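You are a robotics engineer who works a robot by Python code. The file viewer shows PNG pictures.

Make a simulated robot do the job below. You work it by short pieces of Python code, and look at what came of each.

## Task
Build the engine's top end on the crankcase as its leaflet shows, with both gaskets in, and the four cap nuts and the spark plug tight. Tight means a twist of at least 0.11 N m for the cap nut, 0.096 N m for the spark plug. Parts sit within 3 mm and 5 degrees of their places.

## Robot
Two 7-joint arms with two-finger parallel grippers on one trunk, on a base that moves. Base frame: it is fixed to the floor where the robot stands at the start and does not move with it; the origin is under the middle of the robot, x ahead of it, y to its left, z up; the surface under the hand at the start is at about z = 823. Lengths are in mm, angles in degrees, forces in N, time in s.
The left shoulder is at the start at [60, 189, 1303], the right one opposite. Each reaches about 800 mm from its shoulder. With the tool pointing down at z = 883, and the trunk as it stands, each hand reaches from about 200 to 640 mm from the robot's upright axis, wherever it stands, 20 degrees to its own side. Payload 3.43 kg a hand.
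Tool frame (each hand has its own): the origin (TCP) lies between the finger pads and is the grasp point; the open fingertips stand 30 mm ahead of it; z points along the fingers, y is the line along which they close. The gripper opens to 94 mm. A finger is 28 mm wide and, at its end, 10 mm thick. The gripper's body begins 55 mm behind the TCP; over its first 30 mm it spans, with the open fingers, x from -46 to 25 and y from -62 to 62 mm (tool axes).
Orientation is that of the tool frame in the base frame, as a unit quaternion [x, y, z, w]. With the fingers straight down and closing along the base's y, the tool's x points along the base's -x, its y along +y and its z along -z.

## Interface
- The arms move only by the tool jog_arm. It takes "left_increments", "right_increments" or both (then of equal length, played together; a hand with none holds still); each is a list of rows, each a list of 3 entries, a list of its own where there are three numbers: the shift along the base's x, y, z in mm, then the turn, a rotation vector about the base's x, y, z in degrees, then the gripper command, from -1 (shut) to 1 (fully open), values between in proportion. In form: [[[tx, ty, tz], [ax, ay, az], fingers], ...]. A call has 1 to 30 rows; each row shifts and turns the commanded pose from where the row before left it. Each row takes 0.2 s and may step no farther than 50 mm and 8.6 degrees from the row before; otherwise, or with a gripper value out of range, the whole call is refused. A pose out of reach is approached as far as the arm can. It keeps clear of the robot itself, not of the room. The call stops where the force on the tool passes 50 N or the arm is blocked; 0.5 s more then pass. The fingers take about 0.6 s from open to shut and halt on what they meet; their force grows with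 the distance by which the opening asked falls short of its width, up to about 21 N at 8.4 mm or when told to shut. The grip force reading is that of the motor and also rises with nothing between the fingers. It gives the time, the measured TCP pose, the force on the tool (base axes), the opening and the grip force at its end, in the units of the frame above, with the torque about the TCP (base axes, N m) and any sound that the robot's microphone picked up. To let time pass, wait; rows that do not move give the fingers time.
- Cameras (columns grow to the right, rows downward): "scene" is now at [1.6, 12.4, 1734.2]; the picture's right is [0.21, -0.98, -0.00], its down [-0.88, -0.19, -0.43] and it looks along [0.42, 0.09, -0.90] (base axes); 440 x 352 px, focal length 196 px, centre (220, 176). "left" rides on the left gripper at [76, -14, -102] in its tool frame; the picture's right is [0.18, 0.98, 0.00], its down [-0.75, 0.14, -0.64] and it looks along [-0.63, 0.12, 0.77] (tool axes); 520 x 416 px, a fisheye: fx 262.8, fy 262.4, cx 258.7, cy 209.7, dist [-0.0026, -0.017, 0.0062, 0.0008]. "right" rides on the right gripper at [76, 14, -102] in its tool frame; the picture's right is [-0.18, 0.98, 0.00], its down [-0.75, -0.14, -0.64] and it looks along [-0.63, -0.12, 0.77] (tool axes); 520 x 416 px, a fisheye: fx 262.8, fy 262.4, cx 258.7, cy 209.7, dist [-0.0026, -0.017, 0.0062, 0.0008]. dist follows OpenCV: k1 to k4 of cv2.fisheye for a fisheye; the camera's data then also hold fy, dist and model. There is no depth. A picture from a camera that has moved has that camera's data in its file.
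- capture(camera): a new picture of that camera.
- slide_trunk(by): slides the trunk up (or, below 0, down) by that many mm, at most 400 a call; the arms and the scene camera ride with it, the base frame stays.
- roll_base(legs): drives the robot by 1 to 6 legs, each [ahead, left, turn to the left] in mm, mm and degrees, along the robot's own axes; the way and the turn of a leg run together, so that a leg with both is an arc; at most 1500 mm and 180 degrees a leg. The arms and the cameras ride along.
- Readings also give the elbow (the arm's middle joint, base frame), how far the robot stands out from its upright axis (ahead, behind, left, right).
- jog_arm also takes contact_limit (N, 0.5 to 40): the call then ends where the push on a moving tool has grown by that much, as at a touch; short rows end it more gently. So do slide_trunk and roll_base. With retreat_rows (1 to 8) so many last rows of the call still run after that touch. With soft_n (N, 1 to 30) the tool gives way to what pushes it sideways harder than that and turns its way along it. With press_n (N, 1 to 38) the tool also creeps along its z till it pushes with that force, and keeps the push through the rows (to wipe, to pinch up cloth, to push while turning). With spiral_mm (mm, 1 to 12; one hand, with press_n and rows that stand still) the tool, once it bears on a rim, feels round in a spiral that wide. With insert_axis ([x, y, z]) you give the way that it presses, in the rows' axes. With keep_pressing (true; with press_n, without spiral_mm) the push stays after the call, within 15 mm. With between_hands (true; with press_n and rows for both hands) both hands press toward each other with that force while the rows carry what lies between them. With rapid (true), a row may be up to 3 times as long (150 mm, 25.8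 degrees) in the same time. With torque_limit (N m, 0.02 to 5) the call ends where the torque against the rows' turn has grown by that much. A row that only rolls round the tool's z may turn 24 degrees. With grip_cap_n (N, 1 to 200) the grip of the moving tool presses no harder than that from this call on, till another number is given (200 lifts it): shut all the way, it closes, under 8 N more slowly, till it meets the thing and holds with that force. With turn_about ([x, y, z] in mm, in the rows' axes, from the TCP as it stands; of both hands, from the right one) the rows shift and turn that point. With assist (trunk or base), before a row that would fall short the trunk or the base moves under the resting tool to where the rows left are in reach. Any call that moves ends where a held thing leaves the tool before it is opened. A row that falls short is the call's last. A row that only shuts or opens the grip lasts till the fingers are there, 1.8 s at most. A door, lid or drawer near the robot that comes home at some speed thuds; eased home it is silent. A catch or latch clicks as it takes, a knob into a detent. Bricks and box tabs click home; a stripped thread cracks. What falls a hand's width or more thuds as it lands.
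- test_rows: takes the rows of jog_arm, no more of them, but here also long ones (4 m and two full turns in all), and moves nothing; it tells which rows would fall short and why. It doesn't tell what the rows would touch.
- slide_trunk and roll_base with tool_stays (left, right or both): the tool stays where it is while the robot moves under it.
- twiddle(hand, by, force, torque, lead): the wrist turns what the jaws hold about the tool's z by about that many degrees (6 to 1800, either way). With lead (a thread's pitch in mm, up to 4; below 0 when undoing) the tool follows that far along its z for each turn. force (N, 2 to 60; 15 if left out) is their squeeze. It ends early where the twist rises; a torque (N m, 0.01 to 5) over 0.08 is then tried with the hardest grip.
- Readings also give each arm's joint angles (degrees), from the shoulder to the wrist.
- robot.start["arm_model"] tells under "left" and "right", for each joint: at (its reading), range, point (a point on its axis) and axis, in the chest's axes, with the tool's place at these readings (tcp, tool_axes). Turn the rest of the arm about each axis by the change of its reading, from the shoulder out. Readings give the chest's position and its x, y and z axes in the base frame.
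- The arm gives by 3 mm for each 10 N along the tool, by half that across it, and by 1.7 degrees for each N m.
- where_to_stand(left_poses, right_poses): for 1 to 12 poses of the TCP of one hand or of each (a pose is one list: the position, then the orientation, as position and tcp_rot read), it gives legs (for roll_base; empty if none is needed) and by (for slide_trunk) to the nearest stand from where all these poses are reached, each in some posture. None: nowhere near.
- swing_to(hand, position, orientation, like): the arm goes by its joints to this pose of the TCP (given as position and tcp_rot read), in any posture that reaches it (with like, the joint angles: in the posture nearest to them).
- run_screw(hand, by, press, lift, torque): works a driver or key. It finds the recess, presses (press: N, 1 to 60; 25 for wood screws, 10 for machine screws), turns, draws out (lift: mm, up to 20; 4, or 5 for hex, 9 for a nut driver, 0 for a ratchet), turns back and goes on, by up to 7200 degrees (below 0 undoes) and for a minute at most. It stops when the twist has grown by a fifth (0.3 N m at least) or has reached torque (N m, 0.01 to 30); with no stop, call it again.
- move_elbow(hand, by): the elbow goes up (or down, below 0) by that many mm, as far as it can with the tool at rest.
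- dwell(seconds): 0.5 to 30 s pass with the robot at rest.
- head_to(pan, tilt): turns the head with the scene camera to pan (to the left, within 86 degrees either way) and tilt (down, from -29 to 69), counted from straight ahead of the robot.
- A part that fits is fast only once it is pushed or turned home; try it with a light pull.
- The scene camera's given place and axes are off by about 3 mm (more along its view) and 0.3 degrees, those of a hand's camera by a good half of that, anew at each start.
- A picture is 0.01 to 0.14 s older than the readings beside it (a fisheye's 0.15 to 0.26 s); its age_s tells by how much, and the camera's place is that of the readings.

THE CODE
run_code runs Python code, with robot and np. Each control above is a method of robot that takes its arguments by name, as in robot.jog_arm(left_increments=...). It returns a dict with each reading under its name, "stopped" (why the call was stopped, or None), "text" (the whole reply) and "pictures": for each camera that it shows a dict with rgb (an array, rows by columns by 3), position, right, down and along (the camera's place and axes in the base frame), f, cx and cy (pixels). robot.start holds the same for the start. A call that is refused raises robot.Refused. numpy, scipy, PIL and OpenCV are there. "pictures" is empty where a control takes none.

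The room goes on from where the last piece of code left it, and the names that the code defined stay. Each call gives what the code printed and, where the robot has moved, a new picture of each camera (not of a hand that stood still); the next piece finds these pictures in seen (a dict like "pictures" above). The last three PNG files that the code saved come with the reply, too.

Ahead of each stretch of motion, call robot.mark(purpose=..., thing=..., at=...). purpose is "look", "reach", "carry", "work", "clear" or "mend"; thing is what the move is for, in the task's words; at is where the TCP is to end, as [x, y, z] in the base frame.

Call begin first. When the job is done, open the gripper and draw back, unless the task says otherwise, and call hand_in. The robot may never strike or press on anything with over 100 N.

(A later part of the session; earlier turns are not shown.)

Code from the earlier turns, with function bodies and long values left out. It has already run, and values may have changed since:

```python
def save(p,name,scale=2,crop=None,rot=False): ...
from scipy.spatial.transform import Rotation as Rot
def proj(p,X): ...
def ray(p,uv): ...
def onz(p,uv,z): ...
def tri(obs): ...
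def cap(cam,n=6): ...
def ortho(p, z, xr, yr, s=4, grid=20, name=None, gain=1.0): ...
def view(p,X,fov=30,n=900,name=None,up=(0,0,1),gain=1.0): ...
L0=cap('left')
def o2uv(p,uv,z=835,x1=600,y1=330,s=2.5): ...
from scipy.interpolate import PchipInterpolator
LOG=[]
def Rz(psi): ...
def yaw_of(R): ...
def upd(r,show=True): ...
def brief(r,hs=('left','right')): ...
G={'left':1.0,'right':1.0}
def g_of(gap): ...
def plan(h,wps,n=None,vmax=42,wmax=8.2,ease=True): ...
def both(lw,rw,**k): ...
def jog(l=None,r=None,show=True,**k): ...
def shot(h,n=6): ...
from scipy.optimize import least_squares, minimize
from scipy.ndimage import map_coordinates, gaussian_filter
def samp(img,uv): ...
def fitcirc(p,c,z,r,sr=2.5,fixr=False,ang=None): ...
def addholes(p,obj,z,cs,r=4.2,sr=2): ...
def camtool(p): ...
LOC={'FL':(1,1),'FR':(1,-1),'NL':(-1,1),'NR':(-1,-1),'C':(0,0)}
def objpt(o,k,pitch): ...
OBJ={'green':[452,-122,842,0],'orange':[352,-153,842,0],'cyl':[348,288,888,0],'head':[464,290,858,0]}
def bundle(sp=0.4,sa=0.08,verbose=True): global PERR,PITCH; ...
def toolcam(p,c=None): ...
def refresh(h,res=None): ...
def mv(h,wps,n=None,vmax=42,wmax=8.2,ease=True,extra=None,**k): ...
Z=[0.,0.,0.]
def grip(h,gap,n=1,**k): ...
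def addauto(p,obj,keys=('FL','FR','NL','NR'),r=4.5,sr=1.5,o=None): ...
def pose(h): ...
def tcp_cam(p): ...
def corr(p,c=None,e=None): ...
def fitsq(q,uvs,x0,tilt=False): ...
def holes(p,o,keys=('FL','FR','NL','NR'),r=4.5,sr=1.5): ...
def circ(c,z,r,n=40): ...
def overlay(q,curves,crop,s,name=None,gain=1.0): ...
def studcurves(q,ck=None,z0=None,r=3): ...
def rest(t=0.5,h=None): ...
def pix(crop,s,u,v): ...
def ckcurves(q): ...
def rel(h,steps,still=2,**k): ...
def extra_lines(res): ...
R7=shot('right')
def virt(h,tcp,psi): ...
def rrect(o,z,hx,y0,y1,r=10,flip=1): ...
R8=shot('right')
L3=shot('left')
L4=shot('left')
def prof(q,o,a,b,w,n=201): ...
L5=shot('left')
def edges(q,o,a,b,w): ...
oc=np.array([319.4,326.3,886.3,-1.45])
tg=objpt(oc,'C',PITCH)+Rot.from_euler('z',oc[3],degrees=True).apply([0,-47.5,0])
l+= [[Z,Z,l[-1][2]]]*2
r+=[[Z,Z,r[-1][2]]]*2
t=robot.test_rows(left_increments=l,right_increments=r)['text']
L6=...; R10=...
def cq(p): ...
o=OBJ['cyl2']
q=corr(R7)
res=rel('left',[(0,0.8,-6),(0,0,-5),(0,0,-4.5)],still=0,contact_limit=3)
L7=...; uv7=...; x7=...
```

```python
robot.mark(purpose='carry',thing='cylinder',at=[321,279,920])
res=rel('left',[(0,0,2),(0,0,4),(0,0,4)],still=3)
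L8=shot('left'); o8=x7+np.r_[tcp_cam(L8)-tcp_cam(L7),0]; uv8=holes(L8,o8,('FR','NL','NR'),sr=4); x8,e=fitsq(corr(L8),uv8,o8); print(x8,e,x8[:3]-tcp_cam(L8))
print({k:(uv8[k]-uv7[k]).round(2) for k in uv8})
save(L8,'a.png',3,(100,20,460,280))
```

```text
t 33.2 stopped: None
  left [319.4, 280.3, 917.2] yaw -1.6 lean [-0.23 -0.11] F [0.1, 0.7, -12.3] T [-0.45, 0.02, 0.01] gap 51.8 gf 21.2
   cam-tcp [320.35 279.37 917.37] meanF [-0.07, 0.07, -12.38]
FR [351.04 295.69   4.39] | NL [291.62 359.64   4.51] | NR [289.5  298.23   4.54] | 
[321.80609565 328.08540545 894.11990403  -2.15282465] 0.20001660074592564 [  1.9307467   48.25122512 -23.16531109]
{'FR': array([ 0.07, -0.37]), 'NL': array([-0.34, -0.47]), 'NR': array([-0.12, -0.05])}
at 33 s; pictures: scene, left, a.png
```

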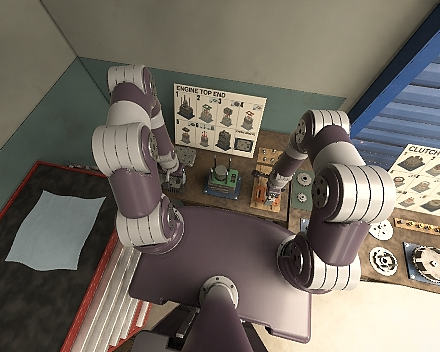

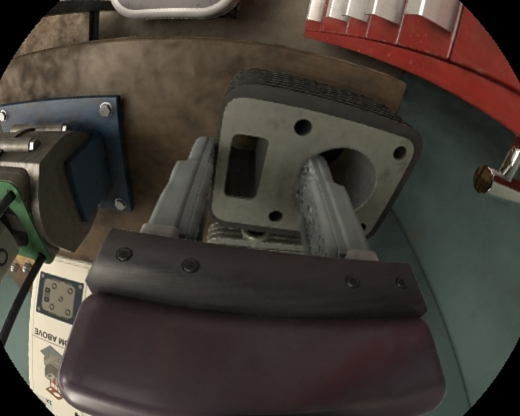

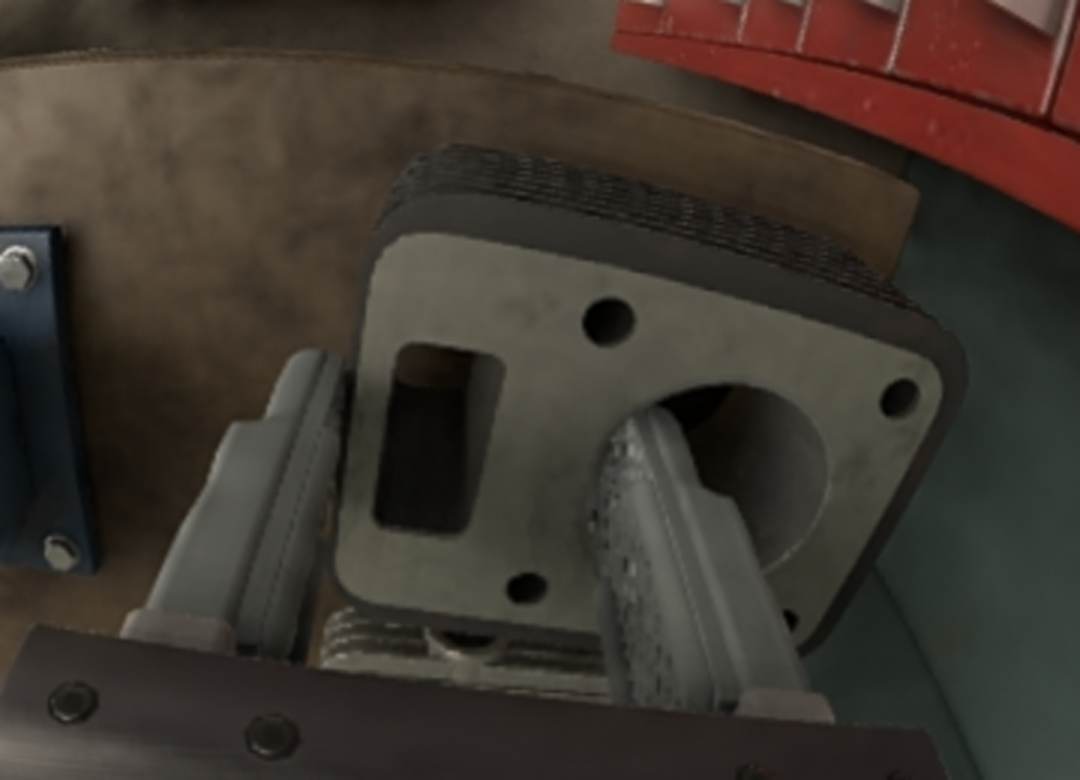

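```python
rest(1.0,'left')
L9=shot('left'); uv9=holes(L9,x8,('FR','NL','NR'),sr=1.5); print({k:(uv9[k]-uv8[k]).round(2) for k in uv8})
```

```text
t 34.2 stopped: None
  left [319.2, 280.2, 916.9] yaw -1.5 lean [0.   0.23] F [-0.2, -0.1, -12.2] T [-0.43, 0.03, 0.0] gap 51.8 gf 20.5
   cam-tcp [318.74 279.63 917.95] meanF [0.19, 0.0, -12.11]
FR [350.39 296.4    4.43] | NL [290.53 360.78   4.55] | NR [288.43 298.77   4.55] | 
{'FR': array([-0.03, -0.05]), 'NL': array([-0.1 , -0.16]), 'NR': array([-0.02, -0.11])}
at 34 s; pictures: scene
```

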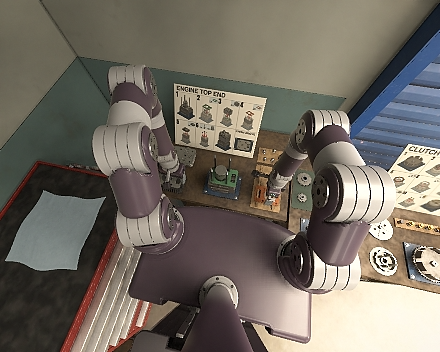

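```python
def gray(p): 
    g=p['rgb'].astype(float).mean(-1); return gaussian_filter(g,0.6)
def track(pa,pb,P,x0=None,verbose=True):
    """rigid motion (tool frame, about TCP-frame point c) of tool-frame points P from picture pa to pb"""
    ta,tb=toolcam(pa),toolcam(pa); A,B=gray(pa),gray(pb); c=P.mean(0)
    ua=proj(ta,P); a=map_coordinates(A,[ua[:,1],ua[:,0]],order=3)
    from scipy.ndimage import spline_filter
    Bs=spline_filter(B,3)
    def f(x):
        Q=Rot.from_rotvec(np.radians(x[3:6])).apply(P-c)+c+x[:3]; u=proj(tb,Q)
        b=map_coordinates(Bs,[u[:,1],u[:,0]],order=3,prefilter=False)
        d=P-c; return b*(1+x[6]+x[8]*d[:,0]/100+x[9]*d[:,1]/100)+x[7]-a
    s=least_squares(f,np.zeros(10) if x0 is None else x0,loss='soft_l1',f_scale=3,diff_step=None,x_scale=[1]*6+[.1,10,.1,.1])
    if verbose: print('centre',c.round(1),'shift',s.x[:3].round(2),'rot',s.x[3:6].round(2),'rms',np.sqrt(np.mean(s.fun**2)).round(2))
    return s.x,c
def feature_pts(rings,rects):
    out=[]
    for (cx,cy),r,angs in rings:
        for a in np.radians(angs):
            for d in np.arange(-1.5,1.6,.5): out.append([cx+(r+d)*np.cos(a),cy+(r+d)*np.sin(a)])
    for a,b in rects:
        a,b=np.array(a,float),np.array(b,float); L=np.linalg.norm(b-a); u=(b-a)/L; n=np.array([-u[1],u[0]])
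        for t in np.arange(0,L,1.):
            for d in np.arange(-1.5,1.6,.5): out.append(a+u*t+n*d)
    return np.array(out)
full=np.arange(0,360,10.)
FP=feature_pts([((31,-31),4.5,full),((-31,31),4.5,full),((-31,-31),4.5,full)],[((-16,-46.4),(16,-46.4)),((-16,-65.5),(16,-65.5)),((-20.5,-50),(-20.5,-62)),((20.5,-50),(20.5,-62)),((-41,-60),(-41,30)),((-30,41),(10,41)),((41,-60),(41,-15))])
def totool(p,o,FP):
    W=Rot.from_euler('z',o[3],degrees=True).apply(np.c_[FP,np.zeros(len(FP))])+o[:3]; return p['R'].inv().apply(W-tcp_cam(p))
PT=totool(L7,x7,FP)
track(L7,L8,PT); track(L7,L9,PT); track(L8,L9,PT); L9b=shot('left'); track(L9,L9b,PT);
```

```text
centre [ 9.3 28.7 22.5] shift [-0.03 -0.01  0.28] rot [ 0.25  0.19 -0.09] rms 2.98
centre [ 9.3 28.7 22.5] shift [-0.02 -0.01  0.36] rot [ 0.35  0.19 -0.08] rms 2.7
centre [ 9.3 28.7 22.5] shift [ 0.01 -0.    0.07] rot [ 0.09 -0.    0.01] rms 1.29
centre [ 9.3 28.7 22.5] shift [ 0. -0. -0.] rot [ 0. -0.  0.] rms 0.22
at 34 s; pictures: none, as the robot has not moved
```

```python
def plan(h,wps,n=None,vmax=42,wmax=8.2,ease=True,tilt=(0,0),soft=False):
    p0,R0=pose(h); y0=yaw_of(R0); tilt0=(R0*Rz(y0).inv()).as_rotvec(); tilt1=np.radians([tilt[0],tilt[1],0])
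    K=[np.r_[p0,y0,G[h]]]
    for p,y,g in wps: K.append(np.r_[p,K[-1][3] if y is None else y,K[-1][4] if g is None else g])
    K=np.array(K); seg=np.maximum(np.maximum(np.linalg.norm(np.diff(K[:,:3],axis=0),axis=1)/vmax,np.abs(np.diff(K[:,3]))/wmax),1e-3)
    s=np.r_[0,np.cumsum(seg)]; f=PchipInterpolator(s/s[-1],K)
    m=n or max(1,int(np.ceil(s[-1])))
    while True:
        t=np.linspace(0,1,m+1)
        if ease and m>2:
            w=np.ones(m); w[0]=.5; w[-1]=.35
            if m>4: w[-2]=.75
            if soft and m>7: w[:4]=[.2,.45,.7,.9]; w[-4:]=[.9,.7,.45,.2]
            t=np.r_[0,np.cumsum(w)]/w.sum()
        Q=f(t); Rs=[Rot.from_rotvec(tilt0*(1-tt)+tilt1*tt)*Rz(q[3]) for q,tt in zip(Q,t)]
        rows=[[list(map(float,Q[i+1,:3]-Q[i,:3])),list(map(float,np.degrees((Rs[i+1]*Rs[i].inv()).as_rotvec()))),float(np.clip(Q[i+1,4],-1,1))] for i in range(m)]
        if max(np.linalg.norm(r[0]) for r in rows)<=min(49.5,vmax*1.17) and max(np.linalg.norm(r[1]) for r in rows)<=8.55: return rows
        m+=1
def mv(h,wps,n=None,vmax=42,wmax=8.2,ease=True,still=2,tilt=(0,0),soft=False,test=False,**k):
    rows=plan(h,wps,n,vmax,wmax,ease,tilt,soft); rows+=[[Z,Z,rows[-1][2]]]*still
    if test:
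        t=robot.test_rows(**{h+'_increments':rows})['text']
        if 'every row' not in t: print(t); raise SystemExit
    res=jog(rows if h=='left' else None,rows if h=='right' else None,show=False,**k)
    brief(res,(h,)); print('   cam-tcp',refresh(h).round(2),'rows',len(rows),'meanF',res.get(h+'_mean force')); extra_lines(res); return res
CK=np.array([365.1,87.05,1036.8,-0.05])
robot.mark(purpose='carry',thing='cylinder',at=[365.4,38.5,1131])
mv('left',[([322,276,965],-1.3,None),([338,240,1085],-.8,None),([355,160,1143],0,None),([365.4,38.0,1132],0.55,None)],vmax=27,tilt=(0.7,0),soft=True,test=True)
L10=shot('left'); xx,cc=track(L7,L10,PT)
def held(p,xx,cc,pref,oref):
    # pose of the held part in the base frame: centre of top, rotation
    c_t=pref['R'].inv().apply(oref[:3]-tcp_cam(pref)); Rt=pref['R'].inv()*Rot.from_euler('z',oref[3],degrees=True)
    d=Rot.from_rotvec(np.radians(xx[3:6])); c_t=d.apply(c_t-cc)+cc+xx[:3]
    return tcp_cam(p)+p['R'].apply(c_t),p['R']*d*Rt
C,Rc=held(L10,xx,cc,L7,x7); print('top',C.round(2),'rot',np.degrees(Rc.as_rotvec()).round(2),'bottom',(C+Rc.apply([0,0,-62.5])).round(2))
q=corr(L10); gk=np.r_[CK[:2],926.5,0]
overlay(q,studcurves(q)+[(rrect([365.3,86.2,0,0],926.5,41,-72.4,41),(0,255,255))],(170,10,440,260),4,'a.png',1.5);
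```

```text
t 39.2 stopped: None
  left [367.3, 38.3, 1133.5] yaw 0.3 lean [-0.    0.57] F [0.2, -0.1, -11.6] T [-0.34, 0.01, 0.0] gap 52.0 gf 20.8
   cam-tcp [ 365.81   37.07 1133.35] rows 20 meanF [0.08, -0.29, -10.81]
centre [ 9.3 28.7 22.5] shift [-0.09 -0.01  3.74] rot [ 3.09 -1.83 -0.37] rms 10.23
top [ 366.37   86.73 1106.92] rot [-2.5  -1.97  0.05] bottom [ 368.52   84.01 1044.52]
at 39 s; pictures: scene, left, a.png
```

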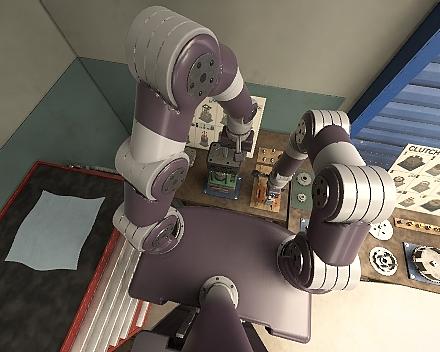

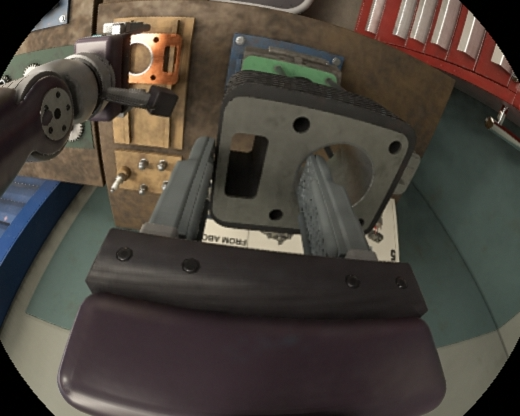

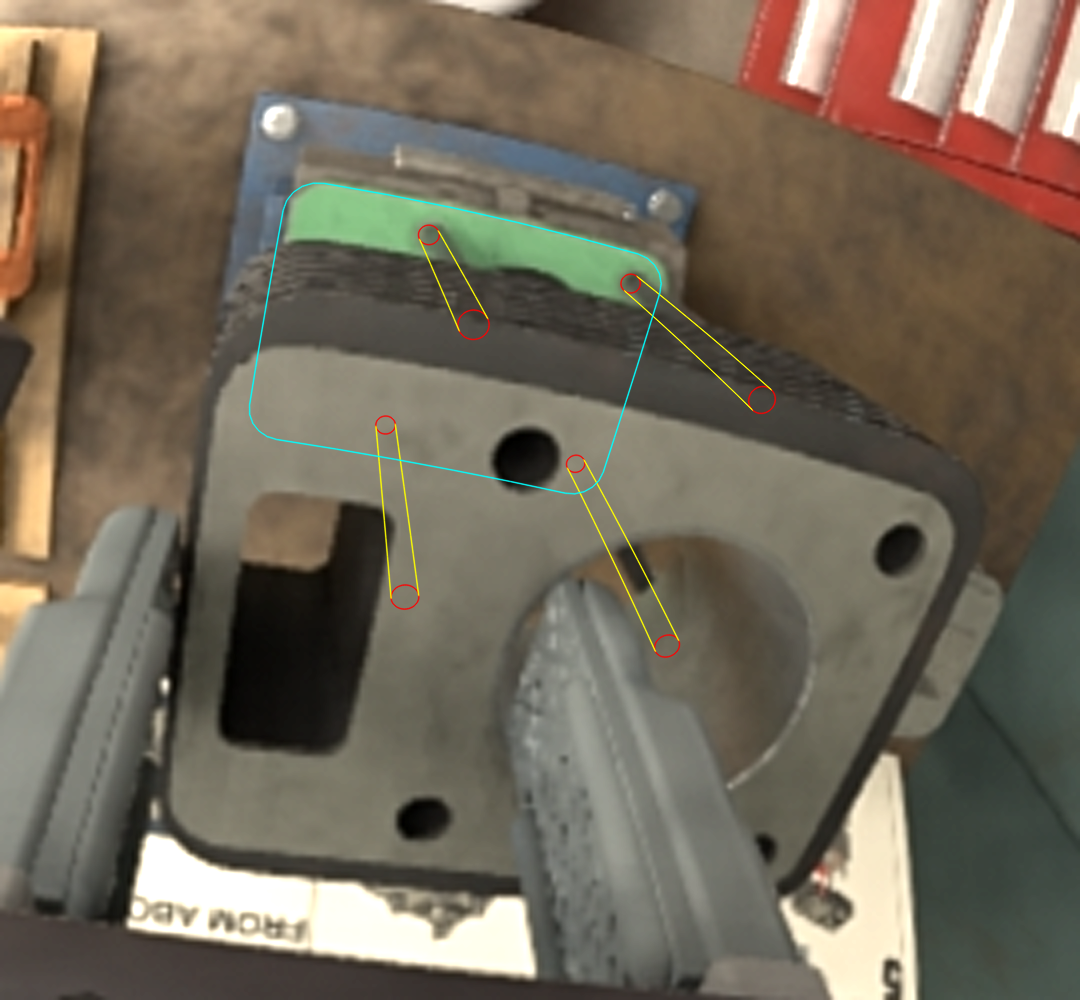

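```python
L11=shot('left'); track(L10,L11,Rot.from_rotvec(np.radians(xx[3:6])).apply(PT-cc)+cc+xx[:3])
def model_edges(rings,lines):
    P=[];N=[]
    for (cx,cy,cz),r,angs in rings:
        for a in np.radians(angs): P.append([cx+r*np.cos(a),cy+r*np.sin(a),cz]); N.append([np.cos(a),np.sin(a),0])
    for a,b in lines:
        a,b=np.array(a,float),np.array(b,float); L=np.linalg.norm(b-a); u=(b-a)/L; n=np.array([-u[1],u[0],0])
        for t in np.arange(0,L,2.): P.append(a+u*t); N.append(n)
    return np.array(P),np.array(N)
def edgefit(q,C,R,P,N,rng=(2.0,1.2,.8),thr=2):
    img=q['rgb'].astype(float); C=np.array(C,float)
    for w in rng:
        s=np.linspace(-w,w,41); W=R.apply(P)+C; Nw=R.apply(N)
        I=samp(img,proj(q,W[:,None]+s[None,:,None]*Nw[:,None])); g=np.linalg.norm(np.gradient(I,s,axis=1),axis=-1)
        k=g.argmax(1); ok=(k>0)&(k<40)&(g.max(1)>thr)
        uv=proj(q,W+s[k][:,None]*Nw); T=np.cross(N,[0,0,1.]); tu=proj(q,W+R.apply(T)*.1)-proj(q,W); tu/=np.linalg.norm(tu,axis=1)[:,None]; nu=np.c_[-tu[:,1],tu[:,0]]
        def f(x): return (((proj(q,(Rot.from_rotvec(np.radians(x[3:]))*R).apply(P)+C+x[:3])-uv)*nu).sum(1))[ok]
        o=least_squares(f,np.zeros(6),loss='cauchy',f_scale=.3); C=C+o.x[:3]; R=Rot.from_rotvec(np.radians(o.x[3:]))*R
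    return C,R,np.median(np.abs(o.fun)),ok.sum()
h2=PITCH/2
EP,EN=model_edges([((h2,-h2,0),4.5,full),((-h2,h2,0),4.5,full),((-h2,-h2,0),4.5,full)],[((-16,-46.4,0),(16,-46.4,0)),((-16,-65.6,0),(16,-65.6,0)),((-20.6,-50,0),(-20.6,-62,0)),((20.6,-50,0),(20.6,-62,0)),((-41,-60,0),(-41,30,0)),((-30,41,0),(25,41,0)),((41,-60,0),(41,-15,0))])
for nm,p,c0,r0 in(('L6',L6,OBJ['cyl2'][:3],Rot.from_euler('z',-1.43,degrees=True)),('L7',L7,x7[:3],Rot.from_euler('z',x7[3],degrees=True)),('L11',L11,C,Rc)):
    C2,R2_,e,n=edgefit(corr(p),c0,r0,EP,EN); print(nm,C2.round(2),np.degrees(R2_.as_rotvec()).round(2),round(e,2),n,'bottom',(C2+R2_.apply([0,0,-62.5])).round(2),'rel',(C2-tcp_cam(p)).round(2))
q=corr(L11)
cv=[(R2_.apply(circ([0,0],-62.5,25.3))+C2,(0,255,0)),(R2_.apply(circ([0,0],0,25.3))+C2,(255,0,255)),(R2_.apply(rrect([0,0,0,0],-62.5,20.6,-65.6,-46.4,3))+C2,(0,255,0)),(R2_.apply(rrect([0,0,0,0],0,41,-72.4,41))+C2,(255,0,255))]
overlay(q,cv+studcurves(q),(200,40,430,250),5,'a.png',1.7);
```

```text
centre [ 9.2 28.6 26.2] shift [-0.  0. -0.] rot [-0. -0. -0.] rms 0.23
L6 [319.62 326.93 886.46] [ 0.14 -0.17 -1.49] 0.13 246 bottom [319.81 327.08 823.96] rel [  1.1   48.61 -37.44]
L7 [321.62 327.66 887.39] [ 0.11 -0.02 -2.19] 0.13 248 bottom [321.64 327.78 824.89] rel [  1.45  48.77 -22.39]
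L11 [ 366.12   86.45 1106.69] [-2.51 -1.96  0.13] 0.13 244 bottom [ 368.26   83.72 1044.29] rel [ -0.44  48.76 -26.73]
at 39 s; pictures: a.png
```

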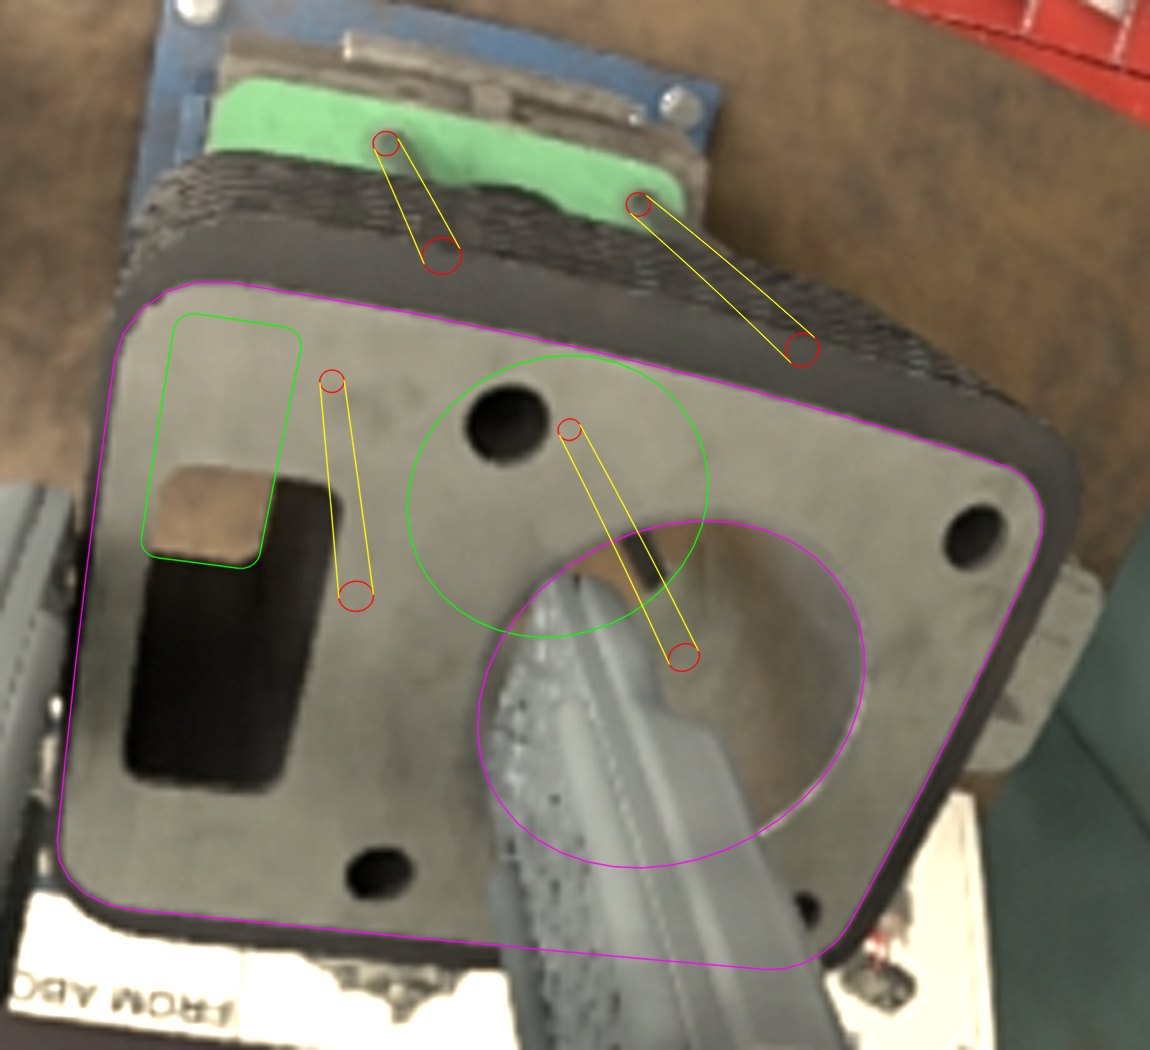

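```python
robot.mark(purpose='mend',thing='cylinder',at=[365.5,48.7,1121])
res=rel('left',[(-.1,1.5,-.3),(-.3,3.5,-.6),(-.4,4,-1.2),(-.2,2,-1.8),(0,0,-3),(0,0,-3),(0,0,-2.5),(0,0,-2),(0,0,-1.5)],still=2,contact_limit=12)
if res['stopped']: rest(.5,'left')
L12=shot('left')
def tryfit(p,C0,R0,EP=EP,EN=EN,H=62.5):
    C2,R2,e,n=edgefit(corr(p),C0,R0,EP,EN,rng=(3,2,1.2,.8)); print('top',C2.round(2),'rot',np.degrees(R2.as_rotvec()).round(2),'err',round(e,2),n,'bottom',(C2+R2.apply([0,0,-H])).round(2),'rel',(C2-tcp_cam(p)).round(2)); return C2,R2
C3,R3_=tryfit(L12,tcp_cam(L12)+[0,48.7,-24],Rot.from_rotvec(np.radians([-.8,-.5,0])))
def showcyl(p,C2,R2_,name='a.png'):
    q=corr(p); cv=[(R2_.apply(circ([0,0],0,25.3))+C2,(255,0,255)),(R2_.apply(rrect([0,0,0,0],-62.5,20.6,-65.6,-46.4,3))+C2,(0,255,0)),(R2_.apply(rrect([0,0,0,0],0,41,-72.4,41))+C2,(255,0,255))]
    overlay(q,cv+studcurves(q),(190,30,430,250),5,name,1.7)
showcyl(L12,C3,R3_)
```

```text
t 40.9 stopped: stopped in row 6 (left hand): the force on the tool changed by as much as was asked; the commanded pose now lies on the row's line, as far along as the tool got
  left [365.8, 46.1, 1132.1] yaw 0.3 lean [-0.    0.23] F [1.8, -2.6, -9.6] T [-0.49, -0.05, -0.04] gap 52.0 gf 21.0
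   cam-tcp [ 365.61   46.96 1132.06] meanF None
   >> stopped in row 6 (left hand): the force on the tool changed by as much as was asked; the commanded pose now lies on the row's line, as far along as the tool got
t 41.4 stopped: None
  left [366.0, 48.2, 1133.3] yaw 0.7 lean [0. 0.] F [0.7, -5.0, -7.8] T [-0.57, -0.02, 0.07] gap 52.0 gf 21.3
   cam-tcp [ 365.33   47.41 1133.2 ] meanF [0.95, -4.1, -8.38]
top [ 364.05   96.04 1109.82] rot [0.27 0.14 1.34] err 0.2 212 bottom [ 363.9    96.34 1047.32] rel [ -1.61  48.24 -23.43]
at 41 s; pictures: scene, left, a.png
```

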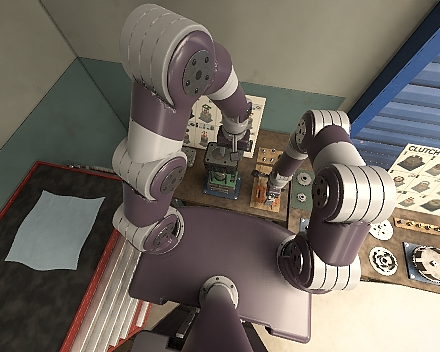

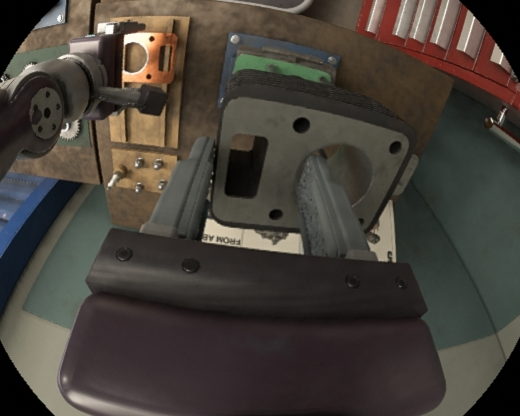

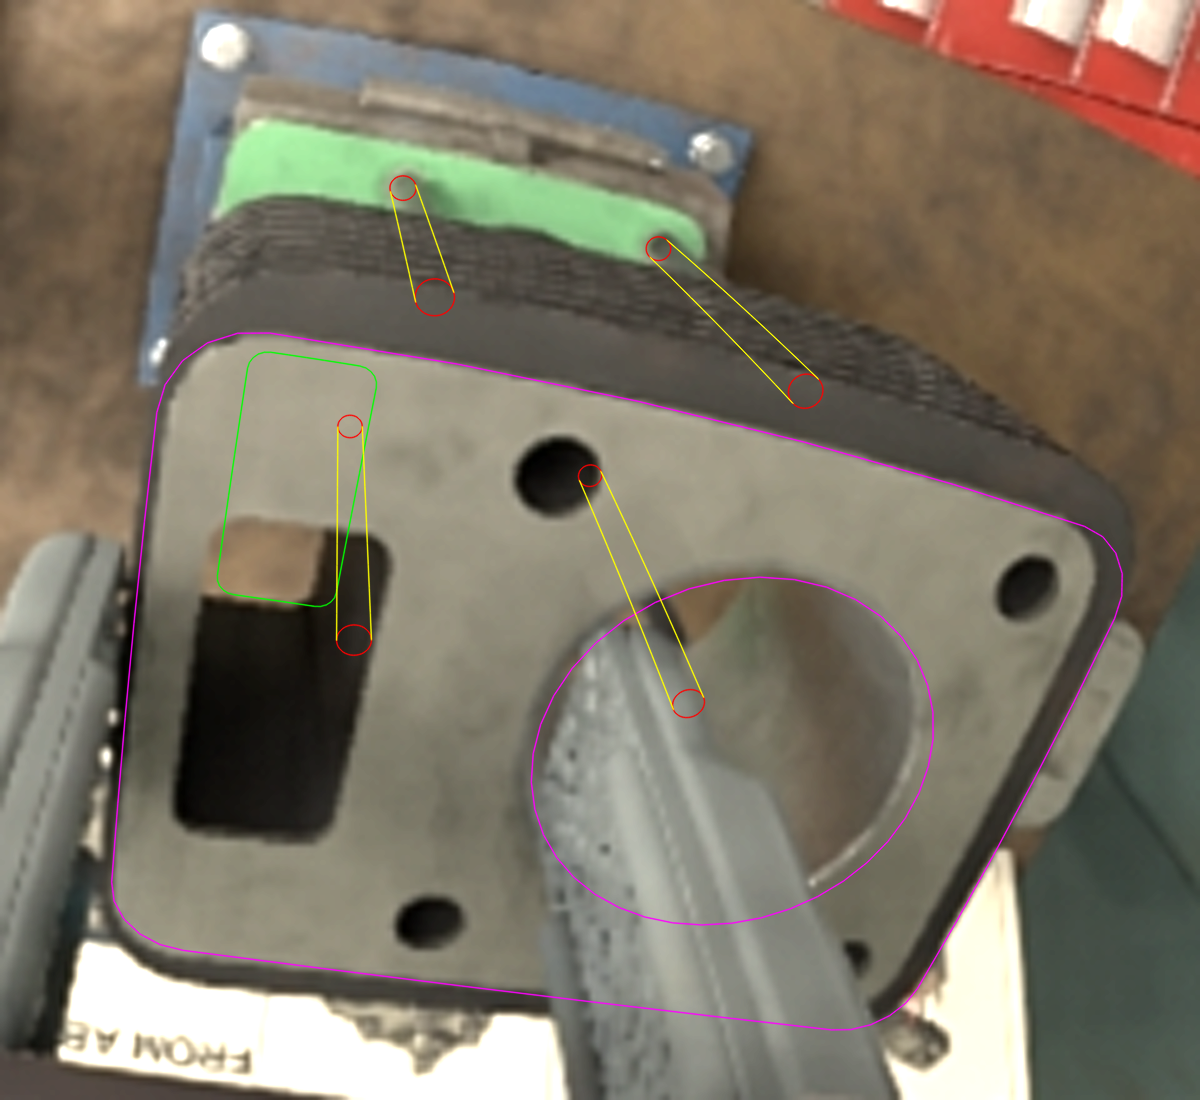

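```python
C3,R3_=tryfit(L12,tcp_cam(L12)+[-.6,48.7,-27],Rot.from_rotvec(np.radians([-3.2,-2,0.5])))
showcyl(L12,C3,R3_)
for k in('FL','FR','NL','NR'): print(k,(C3+R3_.apply([*(np.array(LOC[k])*h2),-62.5])).round(1),objpt(CK,k,PITCH).round(1))
S3=cap('scene',10); view(S3,[365,80,1040],22,1000,'b.png',gain=1.6)
R11=shot('right'); save(R11,'c.png',2)
for l in LOG[-5:]: print(l['time_s'],l['left_position'],l['left_joint angles'],l['chest position'],l['left_wrist_force'])
```

```text
top [ 365.26   96.1  1106.32] rot [-3.16 -1.15  0.51] err 0.13 248 bottom [ 366.53   92.66 1043.93] rel [ -0.4   48.29 -26.93]
FL [ 397.2  123.9 1042.8] [ 396.1  118.  1036.8]
FR [ 397.8   62.  1046.3] [ 396.1   56.  1036.8]
NL [ 335.3  123.3 1041.6] [ 334.1  118.1 1036.8]
NR [ 335.8   61.4 1045. ] [ 334.1   56.1 1036.8]
33.2 [319.4, 280.3, 917.2] [19.3, 40.9, 37.3, 107.7, -0.3, -5.9, -20.6] [3.5, 1.7, 1277.1] [0.1, 0.7, -12.3]
34.2 [319.2, 280.2, 916.9] [19.1, 41.0, 37.1, 108.0, 2.7, -6.4, -23.4] [3.5, 1.8, 1277.1] [-0.2, -0.1, -12.2]
39.2 [367.3, 38.3, 1133.5] [-26.8, 29.7, -8.4, 127.0, -1.0, 32.0, 27.9] [1.8, 0.1, 1278.3] [0.2, -0.1, -11.6]
40.9 [365.8, 46.1, 1132.1] [-25.2, 28.8, -7.8, 128.1, -0.5, 30.7, 26.1] [1.7, -0.4, 1278.2] [1.8, -2.6, -9.6]
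41.4 [366.0, 48.2, 1133.3] [-24.8, 28.8, -7.8, 128.1, 0.0, 30.8, 25.5] [3.9, -2.4, 1277.0] [0.7, -5.0, -7.8]
at 41 s; pictures: a.png, b.png, c.png
```

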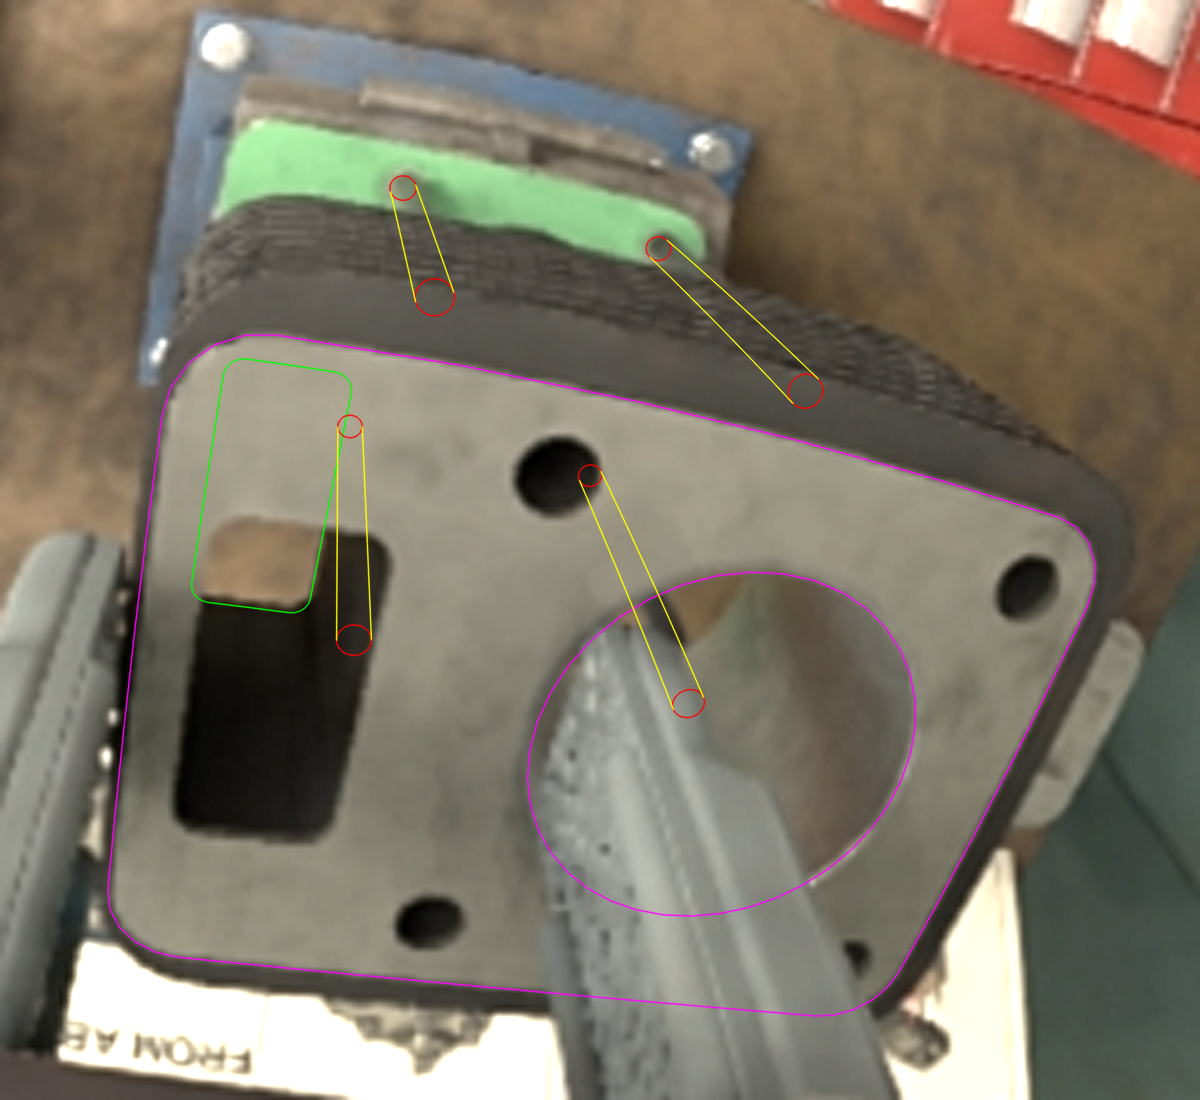

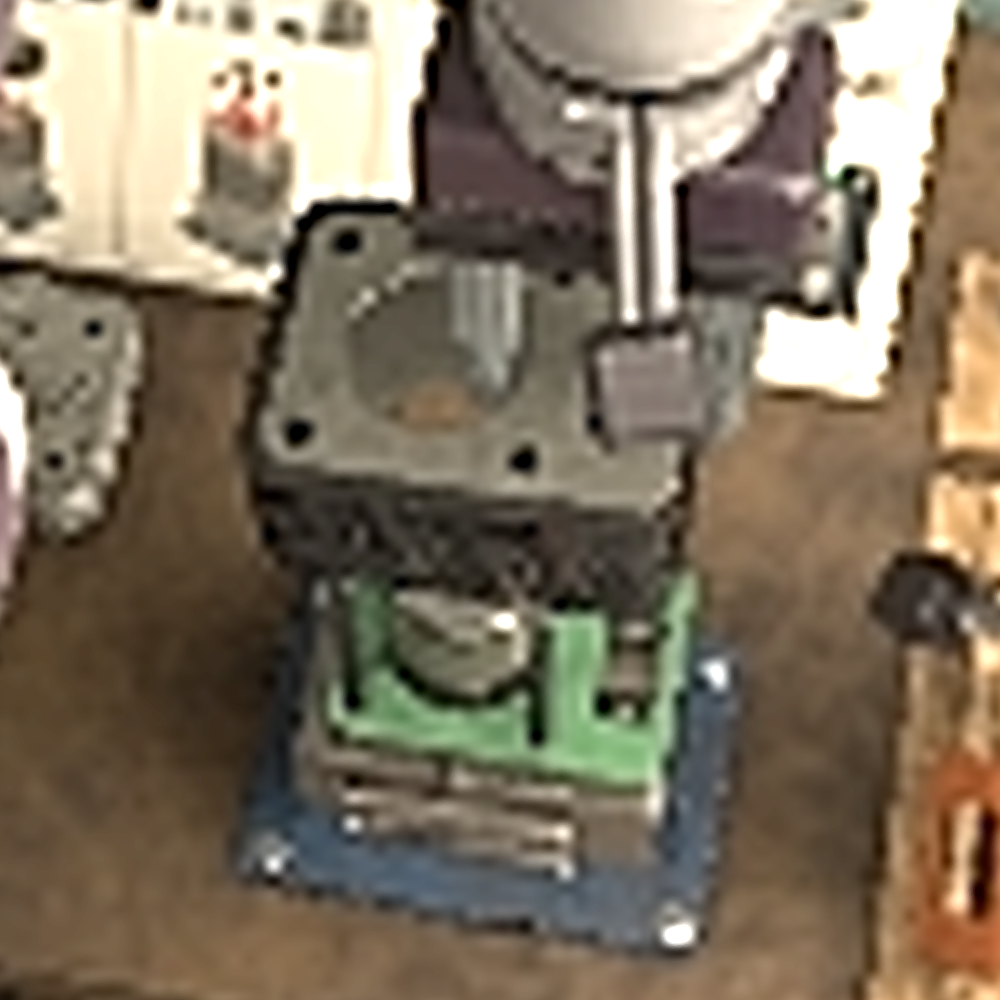

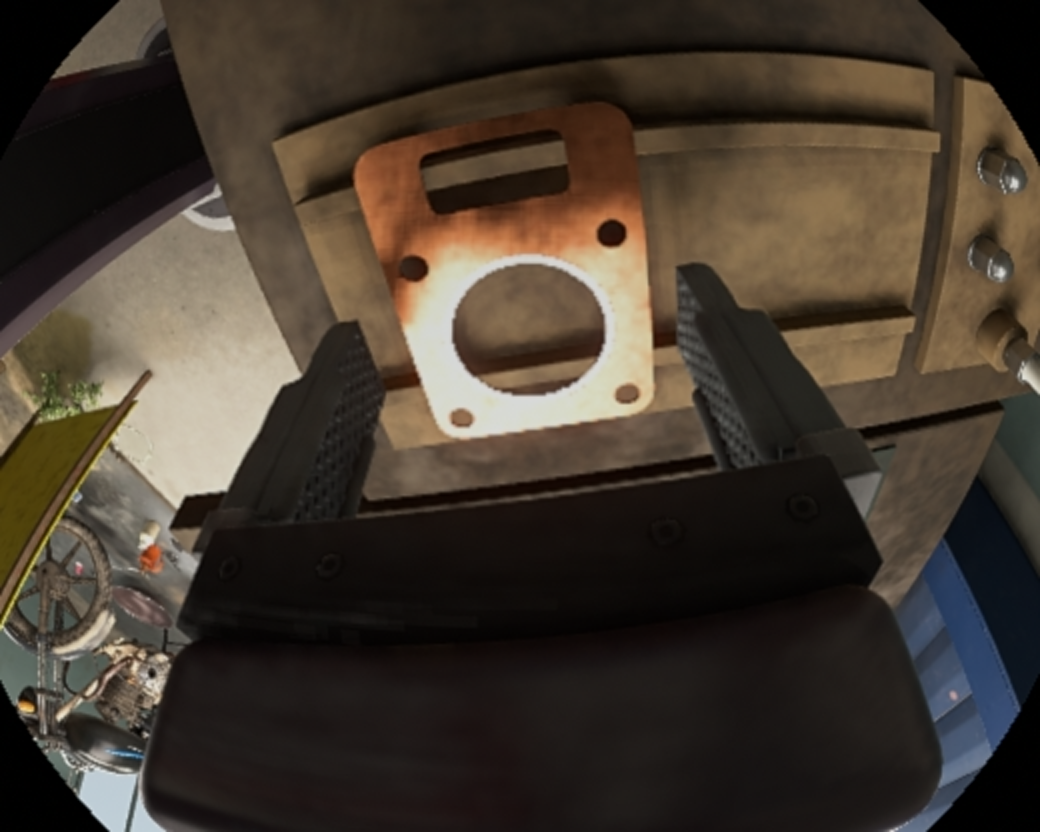

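```python
res=rel('left',[(0,.8,-1.5),(0,.7,-2.5),(0,0,-2.5),(0,0,-2.5)],still=3)
L13=shot('left')
best=None
for tx in(-3,-1.5,0):
    c=edgefit(corr(L13),tcp_cam(L13)+[-.6,48.6,-24+tx],Rot.from_rotvec(np.radians([tx,-.5,.5])),EP,EN,rng=(3,2,1.2,.8))
    print(tx,c[0].round(2),np.degrees(c[1].as_rotvec()).round(2),round(c[2],3),c[3])
    if best is None or c[2]/c[3]<best[2]/best[3]: best=c
C4,R4_=best[:2]; print('bottom',(C4+R4_.apply([0,0,-65])).round(2),'rel',(C4-tcp_cam(L13)).round(2)); showcyl(L13,C4,R4_)
```

```text
t 42.9 stopped: None
  left [367.5, 46.2, 1129.3] yaw 0.9 lean [0.34 0.69] F [1.0, -14.4, 9.9] T [-0.21, 0.04, 0.29] gap 52.1 gf 20.7
   cam-tcp [ 367.37   44.84 1130.44] meanF [0.94, -13.69, 8.92]
-3 [ 367.01   94.03 1104.6 ] [-1.62 -0.31  0.98] 0.123 248
-1.5 [ 367.02   94.03 1104.6 ] [-1.62 -0.31  0.98] 0.126 248
0 [ 367.02   94.03 1104.59] [-1.62 -0.31  0.97] 0.128 248
bottom [ 367.38   92.2  1039.63] rel [ -0.42  48.51 -25.27]
at 43 s; pictures: scene, a.png
```

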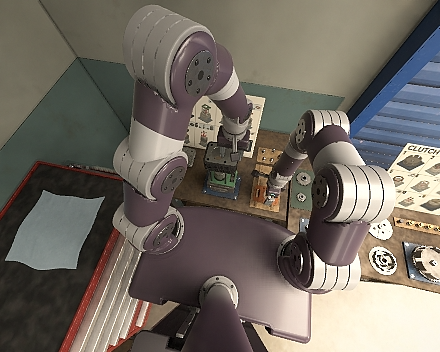

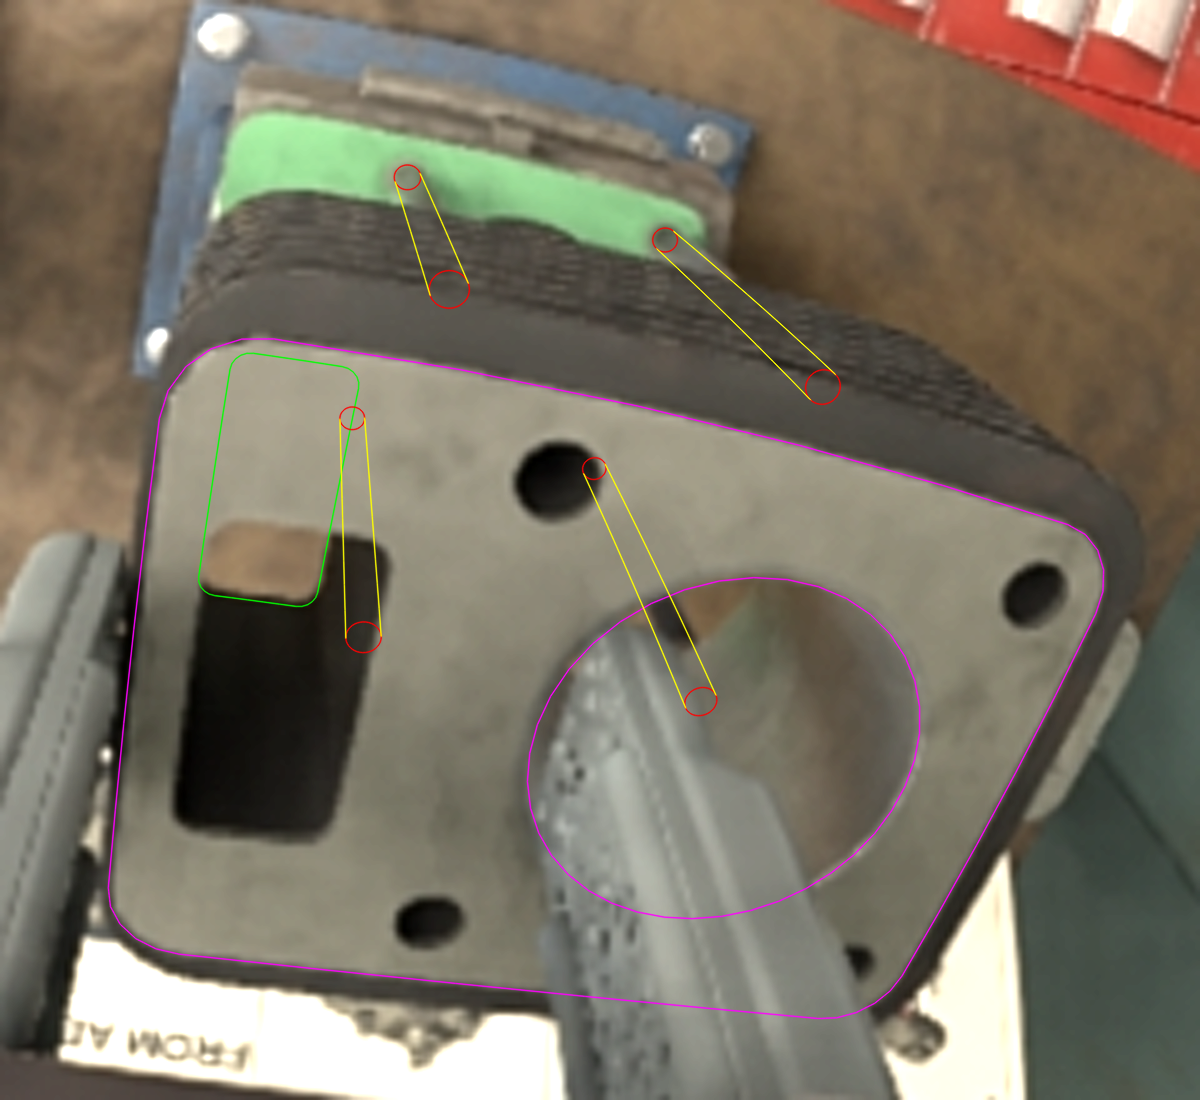

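```python
def fitheld(p,rel0,rots,EP,EN,H):
    best=None
    for dz,tx,ty,tz in rots:
        c=edgefit(corr(p),tcp_cam(p)+np.array(rel0)+[0,0,dz],Rot.from_rotvec(np.radians([tx,ty,tz])),EP,EN,rng=(3,2,1.2,.8))
        if best is None or c[2]/c[3]**3<best[2]/best[3]**3: best=c
    C,R=best[:2]; print('top',C.round(2),'rot',np.degrees(R.as_rotvec()).round(2),'err',round(best[2],3),best[3],'of',len(EP),'bottom',(C+R.apply([0,0,-H])).round(2),'rel',(C-tcp_cam(p)).round(2)); return C,R
res=rel('left',[(-.1,-1.6,0),(-.1,-1.8,0)],still=3)
L14=shot('left'); C5,R5_=fitheld(L14,[-.5,48.5,-24],[(-1,-1.2,0,.6),(1,0,0,.6)],EP,EN,65); showcyl(L14,C5,R5_)
```

```text
t 44.0 stopped: None
  left [366.4, 44.8, 1129.3] yaw 0.7 lean [0.45 0.92] F [3.2, -8.4, 5.4] T [-0.03, -0.1, 0.28] gap 52.1 gf 21.1
   cam-tcp [ 368.33   43.34 1129.65] meanF [2.2, -9.64, 5.68]
top [ 366.98   92.91 1104.69] rot [-1.08 -0.3   0.87] err 0.131 248 of 248 bottom [ 367.33   91.69 1039.7 ] rel [ -0.39  48.84 -24.79]
at 44 s; pictures: scene, a.png
```

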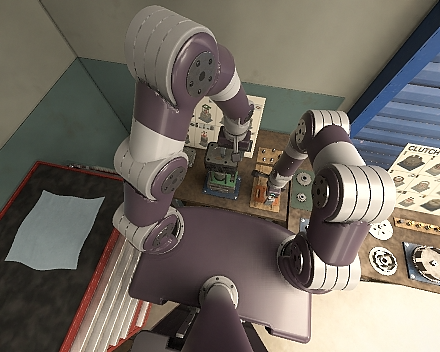

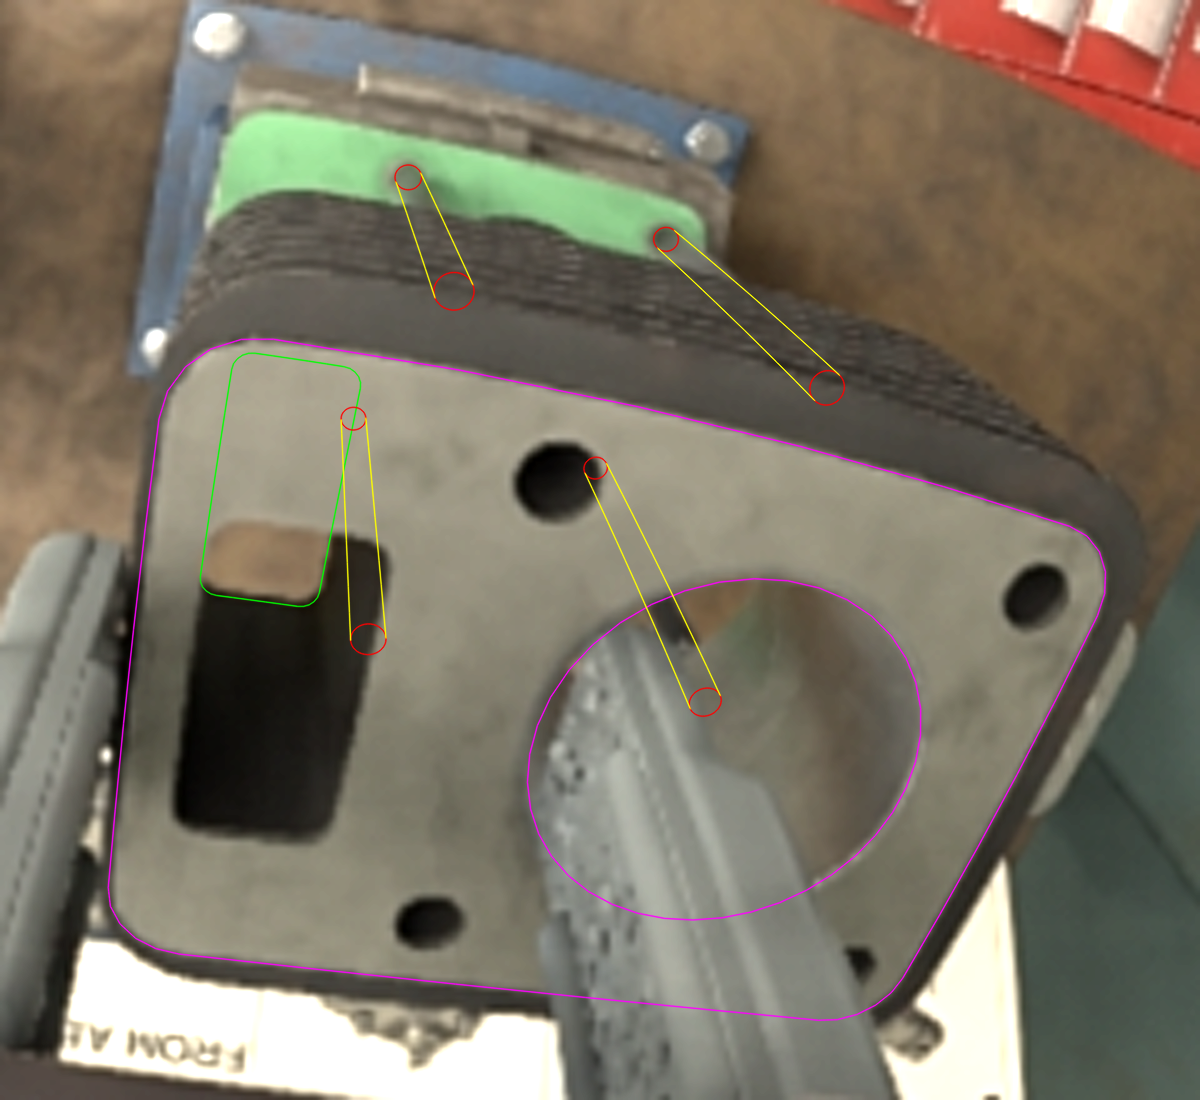

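```python
res=rel('left',[(-.5,-2.2,0.2),(-.5,-2.2,0.2)],still=3)
L15=shot('left'); C6,R6_=fitheld(L15,[-.5,48.5,-24],[(-.5,-.6,0,.6),(1,0,0,.6)],EP,EN,65); showcyl(L15,C6,R6_)
```

```text
t 45.1 stopped: None
  left [365.0, 42.5, 1126.4] yaw 0.1 lean [0.34 0.57] F [-0.6, -5.4, -5.0] T [-0.33, -0.15, -0.08] gap 52.1 gf 20.8
   cam-tcp [ 364.78   41.17 1125.7 ] meanF [-0.3, -4.48, -4.93]
top [ 365.09   90.71 1101.12] rot [-1.19 -0.33  0.25] err 0.123 248 of 248 bottom [ 365.46   89.36 1036.13] rel [  0.2   48.88 -24.94]
at 45 s; pictures: scene, left, a.png
```

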